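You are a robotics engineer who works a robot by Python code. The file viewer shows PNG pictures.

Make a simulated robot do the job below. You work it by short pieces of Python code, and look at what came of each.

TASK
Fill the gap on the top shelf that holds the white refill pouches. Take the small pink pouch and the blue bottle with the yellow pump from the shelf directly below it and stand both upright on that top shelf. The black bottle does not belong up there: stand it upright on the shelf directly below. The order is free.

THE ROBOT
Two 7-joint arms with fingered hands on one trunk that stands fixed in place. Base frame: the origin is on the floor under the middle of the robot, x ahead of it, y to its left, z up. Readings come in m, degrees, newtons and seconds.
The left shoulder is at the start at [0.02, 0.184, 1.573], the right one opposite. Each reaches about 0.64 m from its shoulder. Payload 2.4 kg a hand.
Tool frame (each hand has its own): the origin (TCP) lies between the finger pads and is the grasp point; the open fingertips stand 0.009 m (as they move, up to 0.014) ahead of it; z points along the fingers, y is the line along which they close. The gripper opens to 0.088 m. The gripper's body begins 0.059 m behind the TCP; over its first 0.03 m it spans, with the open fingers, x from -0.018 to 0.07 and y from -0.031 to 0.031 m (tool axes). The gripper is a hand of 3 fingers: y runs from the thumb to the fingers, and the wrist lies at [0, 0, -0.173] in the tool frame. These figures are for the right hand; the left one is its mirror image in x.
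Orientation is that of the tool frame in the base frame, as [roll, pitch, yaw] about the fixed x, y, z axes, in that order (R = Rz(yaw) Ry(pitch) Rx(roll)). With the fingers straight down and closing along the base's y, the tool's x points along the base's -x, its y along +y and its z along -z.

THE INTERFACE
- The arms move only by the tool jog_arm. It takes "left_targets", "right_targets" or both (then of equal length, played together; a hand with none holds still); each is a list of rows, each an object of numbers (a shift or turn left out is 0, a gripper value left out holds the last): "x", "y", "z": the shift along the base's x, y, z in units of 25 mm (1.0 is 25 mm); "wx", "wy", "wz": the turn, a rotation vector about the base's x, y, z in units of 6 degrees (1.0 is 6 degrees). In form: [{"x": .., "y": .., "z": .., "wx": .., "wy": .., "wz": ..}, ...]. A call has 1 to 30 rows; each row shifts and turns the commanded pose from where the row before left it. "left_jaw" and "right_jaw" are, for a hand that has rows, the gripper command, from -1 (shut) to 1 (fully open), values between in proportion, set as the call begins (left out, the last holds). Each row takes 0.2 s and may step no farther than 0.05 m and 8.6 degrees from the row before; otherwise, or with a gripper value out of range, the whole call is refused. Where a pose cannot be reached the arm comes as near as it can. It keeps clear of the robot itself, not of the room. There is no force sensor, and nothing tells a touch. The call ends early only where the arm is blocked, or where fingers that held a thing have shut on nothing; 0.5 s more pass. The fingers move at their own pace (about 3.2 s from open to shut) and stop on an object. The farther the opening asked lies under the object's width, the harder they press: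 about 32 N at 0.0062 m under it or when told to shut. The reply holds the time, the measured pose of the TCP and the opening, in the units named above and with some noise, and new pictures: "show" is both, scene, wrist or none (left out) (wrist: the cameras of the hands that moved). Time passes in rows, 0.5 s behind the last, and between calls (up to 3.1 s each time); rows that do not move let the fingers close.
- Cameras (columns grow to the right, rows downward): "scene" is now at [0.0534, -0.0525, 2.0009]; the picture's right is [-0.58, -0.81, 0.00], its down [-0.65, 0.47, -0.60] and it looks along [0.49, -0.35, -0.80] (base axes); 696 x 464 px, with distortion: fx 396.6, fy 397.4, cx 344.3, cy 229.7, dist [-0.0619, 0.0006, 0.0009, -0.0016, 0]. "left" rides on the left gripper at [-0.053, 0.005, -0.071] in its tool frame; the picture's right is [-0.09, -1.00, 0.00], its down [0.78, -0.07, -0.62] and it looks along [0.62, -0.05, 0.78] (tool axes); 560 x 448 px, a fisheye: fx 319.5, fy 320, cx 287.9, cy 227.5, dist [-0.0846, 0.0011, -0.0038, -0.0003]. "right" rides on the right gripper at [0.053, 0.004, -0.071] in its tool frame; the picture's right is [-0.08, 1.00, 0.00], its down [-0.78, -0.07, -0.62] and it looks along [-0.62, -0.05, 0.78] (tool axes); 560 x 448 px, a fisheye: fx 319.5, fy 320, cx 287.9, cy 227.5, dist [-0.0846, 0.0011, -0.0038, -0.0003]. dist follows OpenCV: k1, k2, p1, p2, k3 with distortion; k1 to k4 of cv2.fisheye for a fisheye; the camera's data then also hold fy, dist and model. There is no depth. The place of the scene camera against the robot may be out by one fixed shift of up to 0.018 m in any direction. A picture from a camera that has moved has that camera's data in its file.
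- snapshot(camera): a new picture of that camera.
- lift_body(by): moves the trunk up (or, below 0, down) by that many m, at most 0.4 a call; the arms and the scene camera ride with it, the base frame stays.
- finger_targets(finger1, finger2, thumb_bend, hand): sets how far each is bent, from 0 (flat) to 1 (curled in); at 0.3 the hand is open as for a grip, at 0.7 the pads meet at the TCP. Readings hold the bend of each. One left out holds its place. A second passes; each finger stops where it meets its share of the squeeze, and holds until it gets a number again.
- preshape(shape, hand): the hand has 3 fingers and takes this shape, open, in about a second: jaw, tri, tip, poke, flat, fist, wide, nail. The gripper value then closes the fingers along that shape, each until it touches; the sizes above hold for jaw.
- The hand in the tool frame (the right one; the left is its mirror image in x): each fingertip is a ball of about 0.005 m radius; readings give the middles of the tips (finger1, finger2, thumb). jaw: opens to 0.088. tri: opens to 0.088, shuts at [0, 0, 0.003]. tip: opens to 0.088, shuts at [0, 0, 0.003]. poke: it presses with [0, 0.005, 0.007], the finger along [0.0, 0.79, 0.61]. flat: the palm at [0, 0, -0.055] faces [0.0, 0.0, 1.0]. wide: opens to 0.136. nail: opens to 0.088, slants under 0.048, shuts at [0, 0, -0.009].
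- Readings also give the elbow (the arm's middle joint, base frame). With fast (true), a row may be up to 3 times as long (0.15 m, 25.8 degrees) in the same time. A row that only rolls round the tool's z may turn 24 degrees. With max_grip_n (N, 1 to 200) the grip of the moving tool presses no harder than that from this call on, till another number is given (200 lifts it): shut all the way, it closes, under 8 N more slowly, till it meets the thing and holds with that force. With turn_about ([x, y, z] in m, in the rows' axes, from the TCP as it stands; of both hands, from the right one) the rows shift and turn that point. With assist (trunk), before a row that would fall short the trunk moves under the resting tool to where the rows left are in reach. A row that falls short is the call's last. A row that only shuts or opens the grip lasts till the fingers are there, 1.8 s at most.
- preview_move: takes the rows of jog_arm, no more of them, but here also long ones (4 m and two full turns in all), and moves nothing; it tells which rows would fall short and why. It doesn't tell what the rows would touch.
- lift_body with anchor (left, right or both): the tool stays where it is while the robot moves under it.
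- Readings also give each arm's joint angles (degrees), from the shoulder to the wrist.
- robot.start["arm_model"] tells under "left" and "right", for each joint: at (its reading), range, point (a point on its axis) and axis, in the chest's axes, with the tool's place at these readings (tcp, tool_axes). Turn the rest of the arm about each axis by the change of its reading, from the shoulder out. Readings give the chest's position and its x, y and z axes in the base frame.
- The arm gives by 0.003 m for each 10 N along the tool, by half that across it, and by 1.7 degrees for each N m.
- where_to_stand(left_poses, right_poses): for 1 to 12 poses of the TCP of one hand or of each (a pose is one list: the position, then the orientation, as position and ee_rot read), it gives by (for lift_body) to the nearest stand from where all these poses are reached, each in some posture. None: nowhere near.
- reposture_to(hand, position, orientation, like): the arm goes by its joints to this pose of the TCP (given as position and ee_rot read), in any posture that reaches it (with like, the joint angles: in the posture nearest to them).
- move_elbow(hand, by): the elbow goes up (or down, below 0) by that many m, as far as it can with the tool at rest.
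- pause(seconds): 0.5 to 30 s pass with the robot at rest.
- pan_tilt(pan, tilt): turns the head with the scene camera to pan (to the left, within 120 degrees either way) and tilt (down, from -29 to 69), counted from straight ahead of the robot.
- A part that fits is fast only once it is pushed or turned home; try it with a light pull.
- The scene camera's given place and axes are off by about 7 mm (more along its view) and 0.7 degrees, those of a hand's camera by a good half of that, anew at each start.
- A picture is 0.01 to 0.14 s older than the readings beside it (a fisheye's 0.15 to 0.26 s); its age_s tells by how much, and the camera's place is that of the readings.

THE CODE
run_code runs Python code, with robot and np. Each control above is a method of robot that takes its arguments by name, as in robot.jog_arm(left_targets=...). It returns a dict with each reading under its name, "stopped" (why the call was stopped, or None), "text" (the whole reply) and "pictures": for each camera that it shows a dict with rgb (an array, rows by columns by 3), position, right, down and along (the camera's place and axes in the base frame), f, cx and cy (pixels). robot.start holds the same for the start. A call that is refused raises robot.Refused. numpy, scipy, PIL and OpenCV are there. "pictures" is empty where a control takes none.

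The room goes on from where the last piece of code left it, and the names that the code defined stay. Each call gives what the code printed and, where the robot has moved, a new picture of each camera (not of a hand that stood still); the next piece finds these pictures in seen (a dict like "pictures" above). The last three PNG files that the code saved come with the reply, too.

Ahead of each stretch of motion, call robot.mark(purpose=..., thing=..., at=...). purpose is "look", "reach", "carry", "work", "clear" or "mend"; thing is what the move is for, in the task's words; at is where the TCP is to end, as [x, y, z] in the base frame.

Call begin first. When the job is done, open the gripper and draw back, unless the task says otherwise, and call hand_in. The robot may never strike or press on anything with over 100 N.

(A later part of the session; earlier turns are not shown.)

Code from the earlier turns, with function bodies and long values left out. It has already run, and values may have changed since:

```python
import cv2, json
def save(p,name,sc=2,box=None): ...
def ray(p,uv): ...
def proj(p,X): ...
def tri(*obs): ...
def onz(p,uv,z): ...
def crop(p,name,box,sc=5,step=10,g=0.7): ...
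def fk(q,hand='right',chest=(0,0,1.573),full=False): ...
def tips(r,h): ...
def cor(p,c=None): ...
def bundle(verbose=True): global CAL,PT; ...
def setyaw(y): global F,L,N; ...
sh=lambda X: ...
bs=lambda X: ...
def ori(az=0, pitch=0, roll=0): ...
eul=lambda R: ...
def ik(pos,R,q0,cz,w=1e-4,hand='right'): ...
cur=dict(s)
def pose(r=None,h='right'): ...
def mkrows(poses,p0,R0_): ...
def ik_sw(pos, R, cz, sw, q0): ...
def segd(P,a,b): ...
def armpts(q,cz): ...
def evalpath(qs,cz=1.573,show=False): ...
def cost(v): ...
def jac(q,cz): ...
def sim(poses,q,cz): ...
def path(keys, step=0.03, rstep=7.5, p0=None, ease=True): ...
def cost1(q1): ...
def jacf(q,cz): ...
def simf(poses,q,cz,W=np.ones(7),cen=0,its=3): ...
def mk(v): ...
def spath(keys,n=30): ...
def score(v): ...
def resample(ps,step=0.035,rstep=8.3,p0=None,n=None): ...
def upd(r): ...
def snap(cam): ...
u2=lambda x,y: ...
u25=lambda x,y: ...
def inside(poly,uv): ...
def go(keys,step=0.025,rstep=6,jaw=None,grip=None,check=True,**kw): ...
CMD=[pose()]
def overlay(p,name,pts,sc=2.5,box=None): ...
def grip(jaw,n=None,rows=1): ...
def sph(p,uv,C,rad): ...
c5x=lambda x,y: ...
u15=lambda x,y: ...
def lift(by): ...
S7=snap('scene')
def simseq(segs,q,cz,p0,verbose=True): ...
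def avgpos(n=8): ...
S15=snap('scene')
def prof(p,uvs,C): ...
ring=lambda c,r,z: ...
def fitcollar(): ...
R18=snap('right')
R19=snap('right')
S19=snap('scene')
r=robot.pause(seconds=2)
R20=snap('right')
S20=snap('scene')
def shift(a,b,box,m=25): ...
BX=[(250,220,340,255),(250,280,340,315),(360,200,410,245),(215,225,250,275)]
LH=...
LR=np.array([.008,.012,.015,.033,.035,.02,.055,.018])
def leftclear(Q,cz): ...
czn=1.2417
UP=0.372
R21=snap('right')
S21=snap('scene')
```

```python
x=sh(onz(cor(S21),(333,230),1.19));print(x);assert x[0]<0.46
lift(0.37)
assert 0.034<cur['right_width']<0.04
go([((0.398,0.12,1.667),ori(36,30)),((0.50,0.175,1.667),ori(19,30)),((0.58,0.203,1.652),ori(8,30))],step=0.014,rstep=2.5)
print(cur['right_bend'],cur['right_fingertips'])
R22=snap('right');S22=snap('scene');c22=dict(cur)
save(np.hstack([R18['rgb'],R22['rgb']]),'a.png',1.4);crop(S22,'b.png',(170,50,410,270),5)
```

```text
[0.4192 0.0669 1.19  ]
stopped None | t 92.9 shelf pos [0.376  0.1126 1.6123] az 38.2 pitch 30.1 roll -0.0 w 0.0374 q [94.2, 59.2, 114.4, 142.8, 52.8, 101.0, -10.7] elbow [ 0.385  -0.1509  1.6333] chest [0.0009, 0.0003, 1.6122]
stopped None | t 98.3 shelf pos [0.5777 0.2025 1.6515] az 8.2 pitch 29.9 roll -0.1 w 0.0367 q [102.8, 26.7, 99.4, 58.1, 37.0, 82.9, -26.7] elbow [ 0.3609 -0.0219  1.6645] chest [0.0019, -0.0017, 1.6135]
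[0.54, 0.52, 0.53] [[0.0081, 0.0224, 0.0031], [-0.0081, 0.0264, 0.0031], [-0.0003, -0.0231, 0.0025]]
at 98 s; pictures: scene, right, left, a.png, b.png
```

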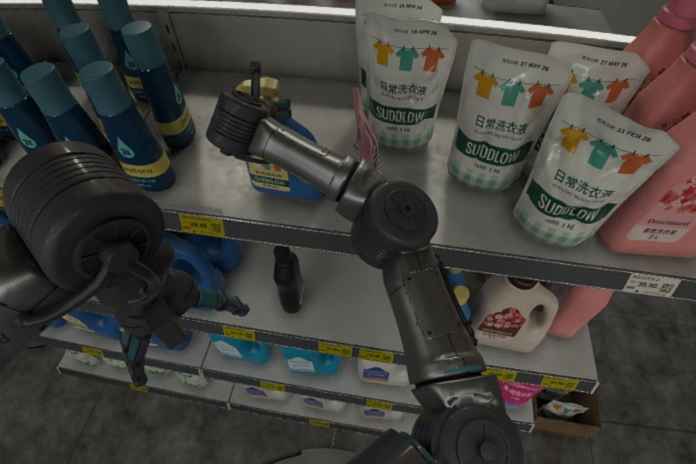

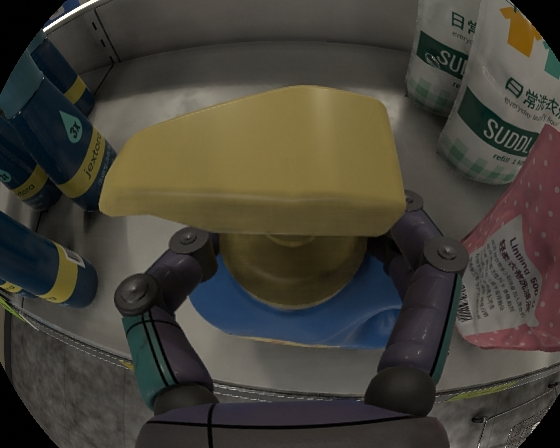

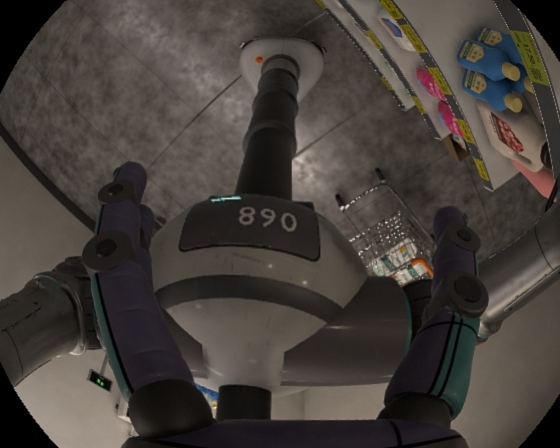

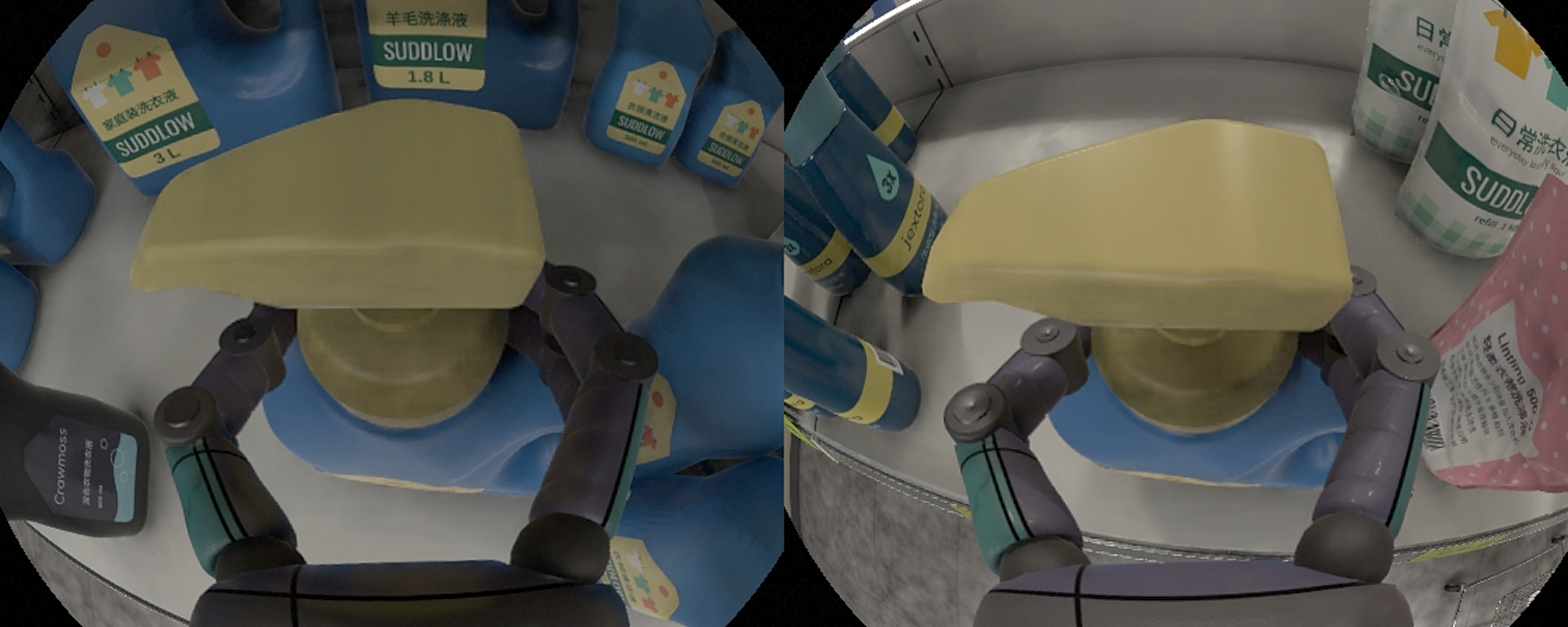

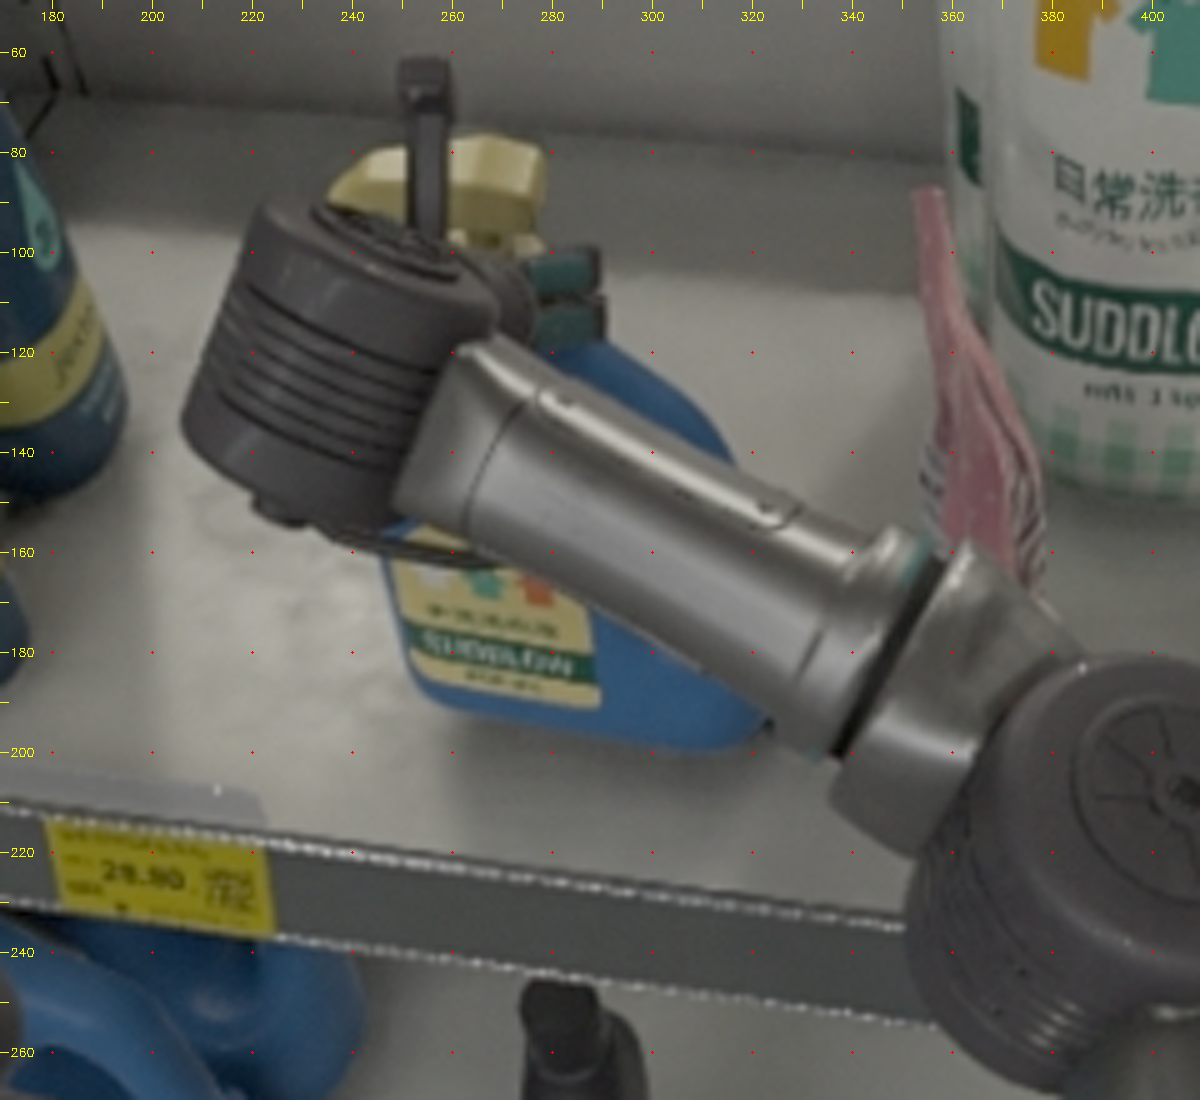

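```python
go([((0.58,0.203,1.634),ori(8,30))],step=0.005)
R23=snap('right');S23=snap('scene');c23=dict(cur)
save(np.hstack([R22['rgb'],R23['rgb']]),'a.png',1.4);save(np.hstack([S22['rgb'][60:240,200:360],S23['rgb'][60:240,200:360]]),'b.png',4.5)
```

```text
stopped None | t 100.0 shelf pos [0.5758 0.2026 1.6366] az 8.2 pitch 29.8 roll -0.3 w 0.0368 q [101.0, 28.1, 98.5, 61.3, 36.2, 82.8, -24.2] elbow [ 0.3631 -0.0232  1.6583] chest [0.0004, 0.0018, 1.6125]
at 100 s; pictures: scene, right, a.png, b.png
```

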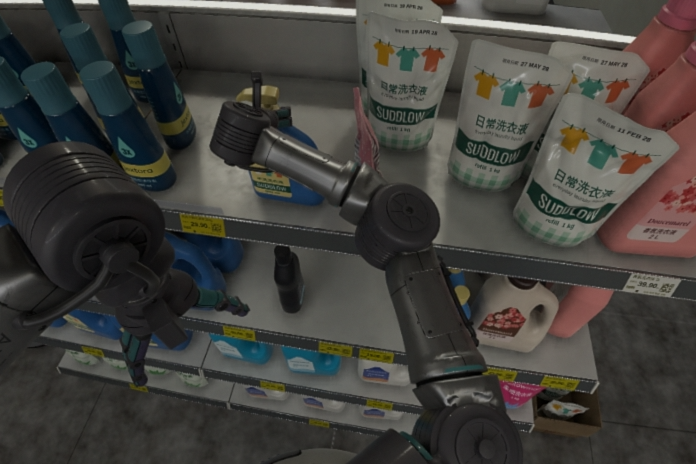

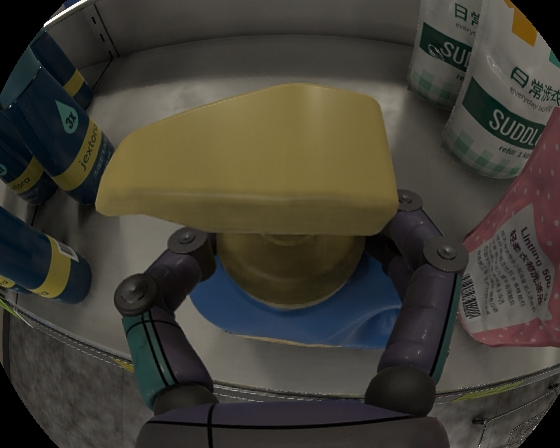

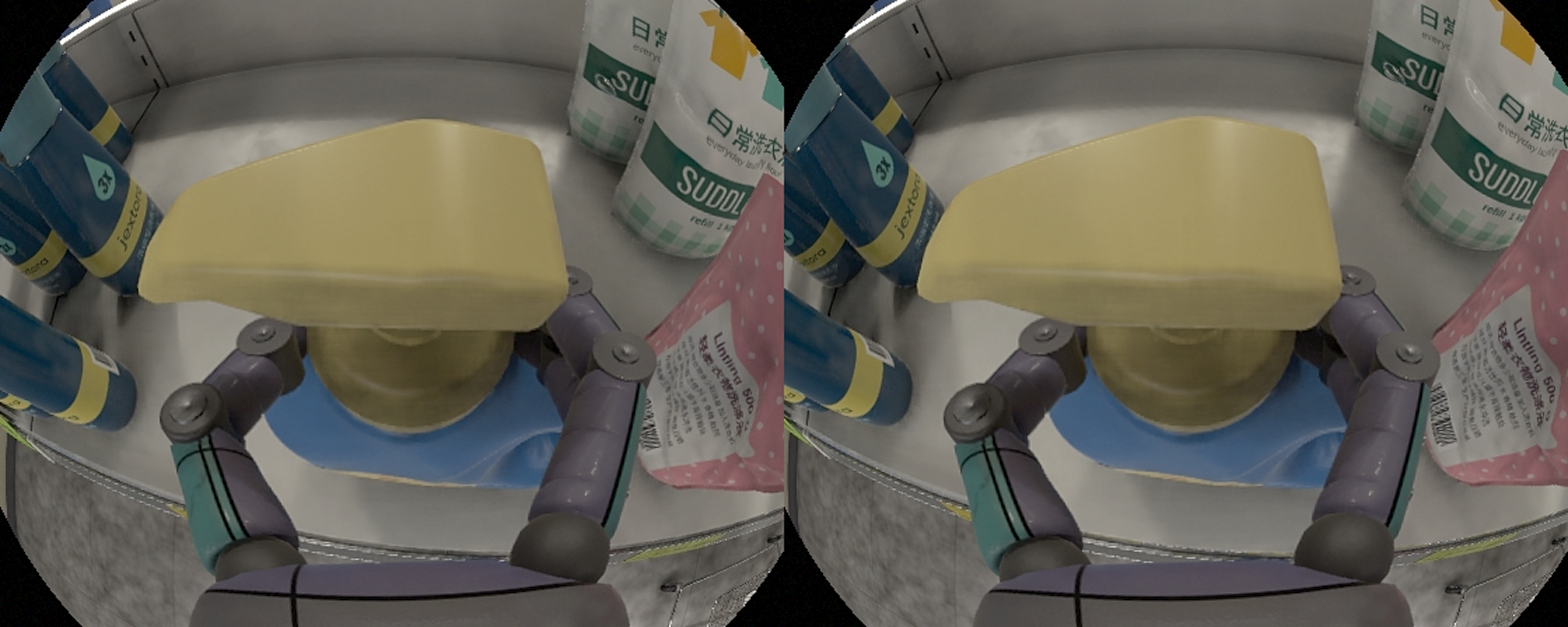

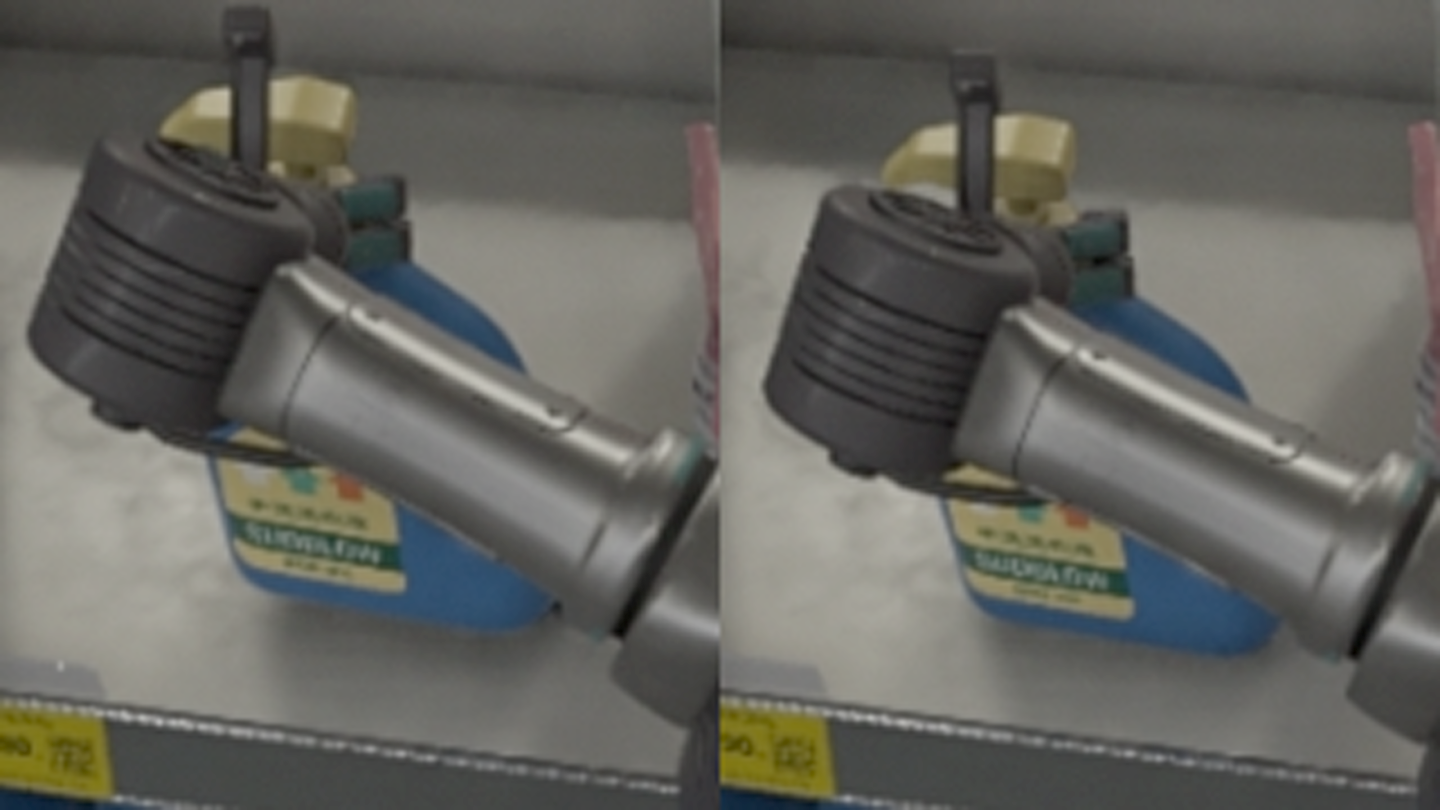

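```python
robot.mark(purpose='clear',thing='blue bottle with the yellow pump',at=[float(x) for x in bs((0.44,0.17,1.59))])
grip(1)
keys=[((0.515,0.194,1.632),ori(9,28)),((0.44,0.17,1.59),ori(22,14))]
Q,er=simf(path([(bs(k[0]),k[1]) for k in keys],0.02,5,p0=CMD[0]),cur['right_joint angles'],1.6125);lc=leftclear(Q,1.6125);print(lc,Q.max(0));assert lc>0.025
go(keys,step=0.02,rstep=5)
R24=snap('right');S24=snap('scene')
save(S24,'a.png',2);save(R24,'b.png',2)
d=np.abs(cv2.GaussianBlur(S24['rgb'].astype(np.float32),(0,0),1)-cv2.GaussianBlur(S7['rgb'].astype(np.float32),(0,0),1))
d2=np.abs(cv2.GaussianBlur(S21['rgb'].astype(np.float32),(0,0),1)-cv2.GaussianBlur(S15['rgb'].astype(np.float32),(0,0),1))
save(np.clip(np.hstack([d,d2])*3,0,255).astype(np.uint8),'c.png',1)
```

```text
stopped None | t 102.5 shelf pos [0.5767 0.2002 1.6337] az 8.2 pitch 30.2 roll 0.0 w 0.0865 q [100.6, 28.3, 98.5, 61.1, 36.3, 82.3, -23.9] elbow [ 0.3632 -0.0239  1.6565] chest [0.0001, 0.0003, 1.6116]
[0.3, 0.3, 0.31] [[0.0078, 0.0504, 0.0035], [-0.0082, 0.0497, 0.0032], [-0.0004, -0.0506, 0.0019]]
0.038305689947814095 [100.6244  45.7651  98.3104 123.8003  35.8728 101.429    1.3142]
stopped None | t 105.1 shelf pos [0.4385 0.1678 1.5865] az 22.2 pitch 14.2 roll 0.1 w 0.0865 q [93.3, 46.3, 90.7, 125.0, 17.8, 101.7, 1.8] elbow [ 0.3859 -0.0954  1.6252] chest [-0.0001, 0.0002, 1.6111]
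at 105 s; pictures: scene, right, a.png, b.png, c.png
```

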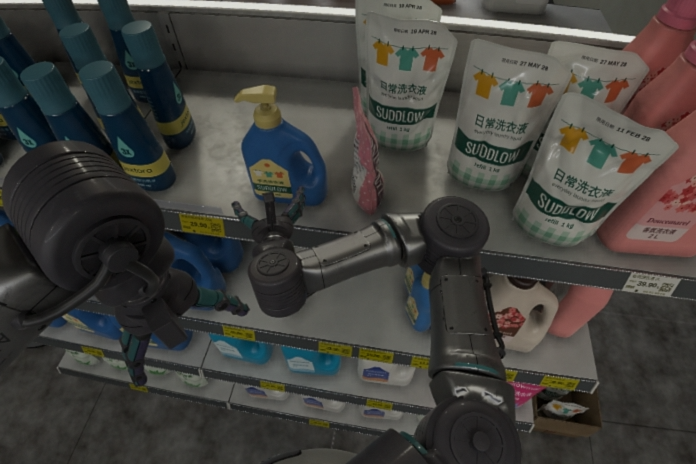

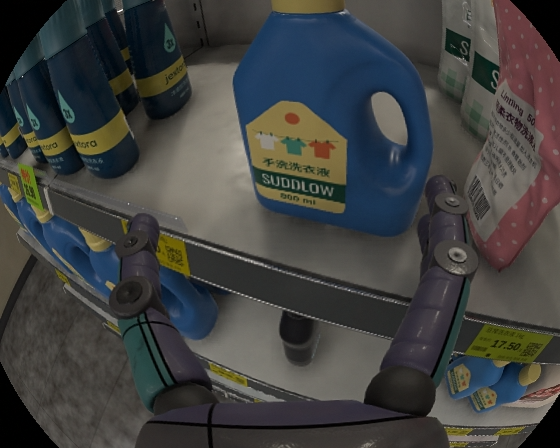

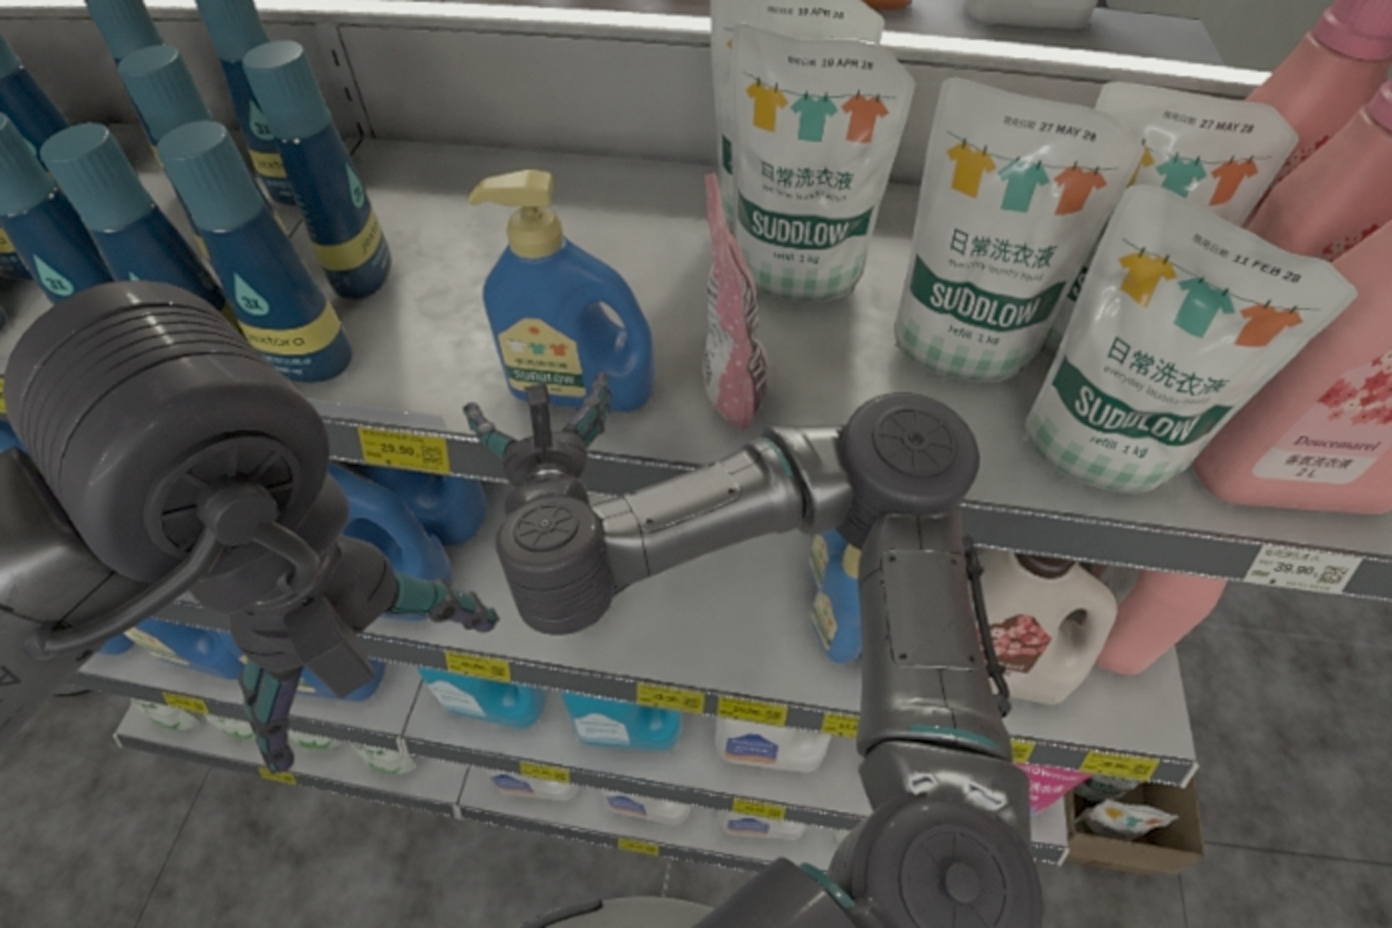

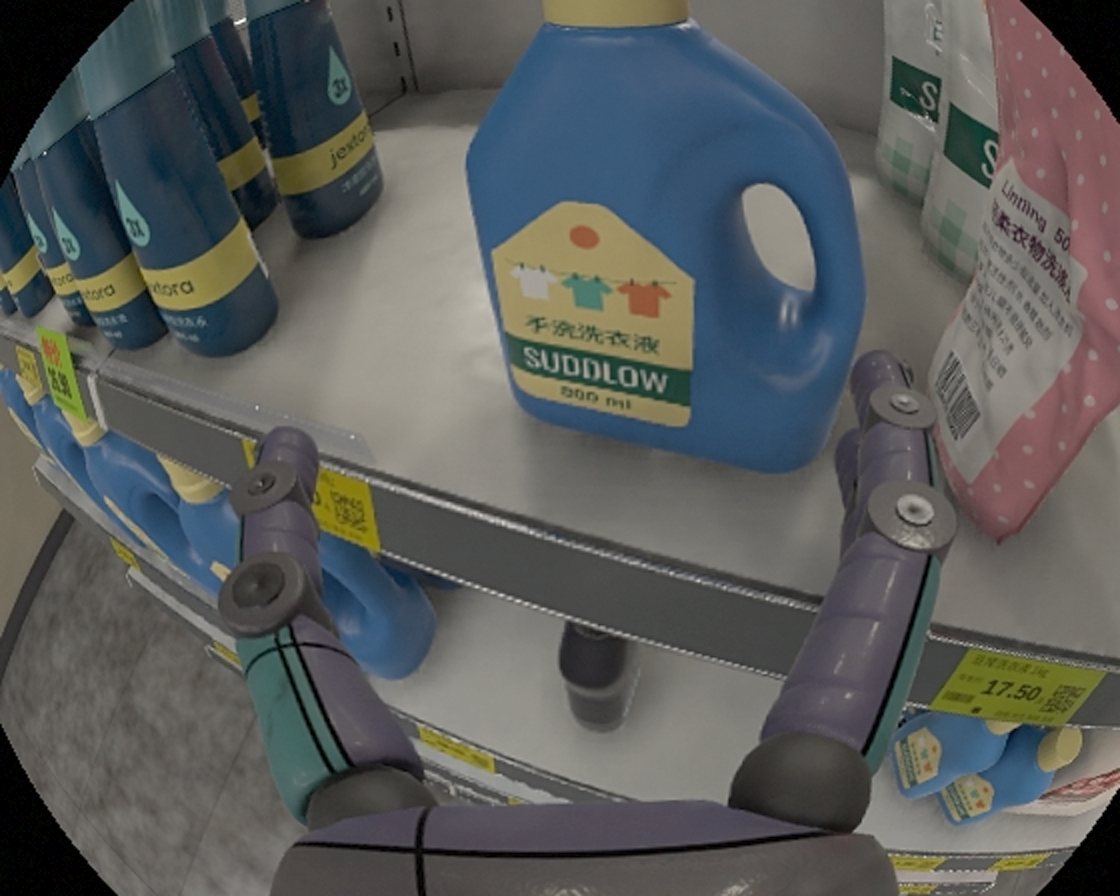

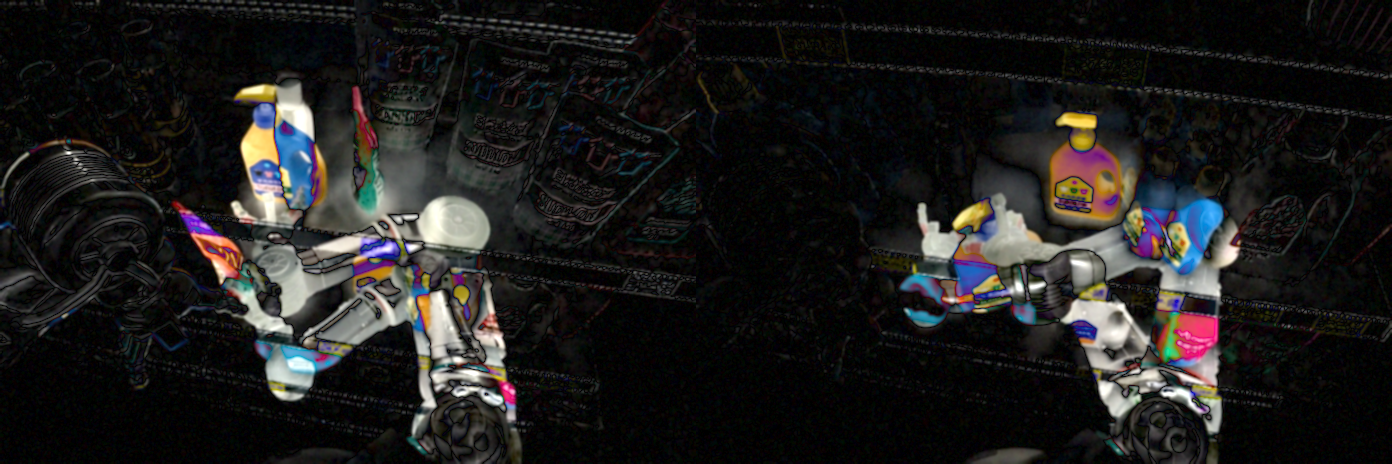

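Request:
hand_in()

```text
Handed in.
```

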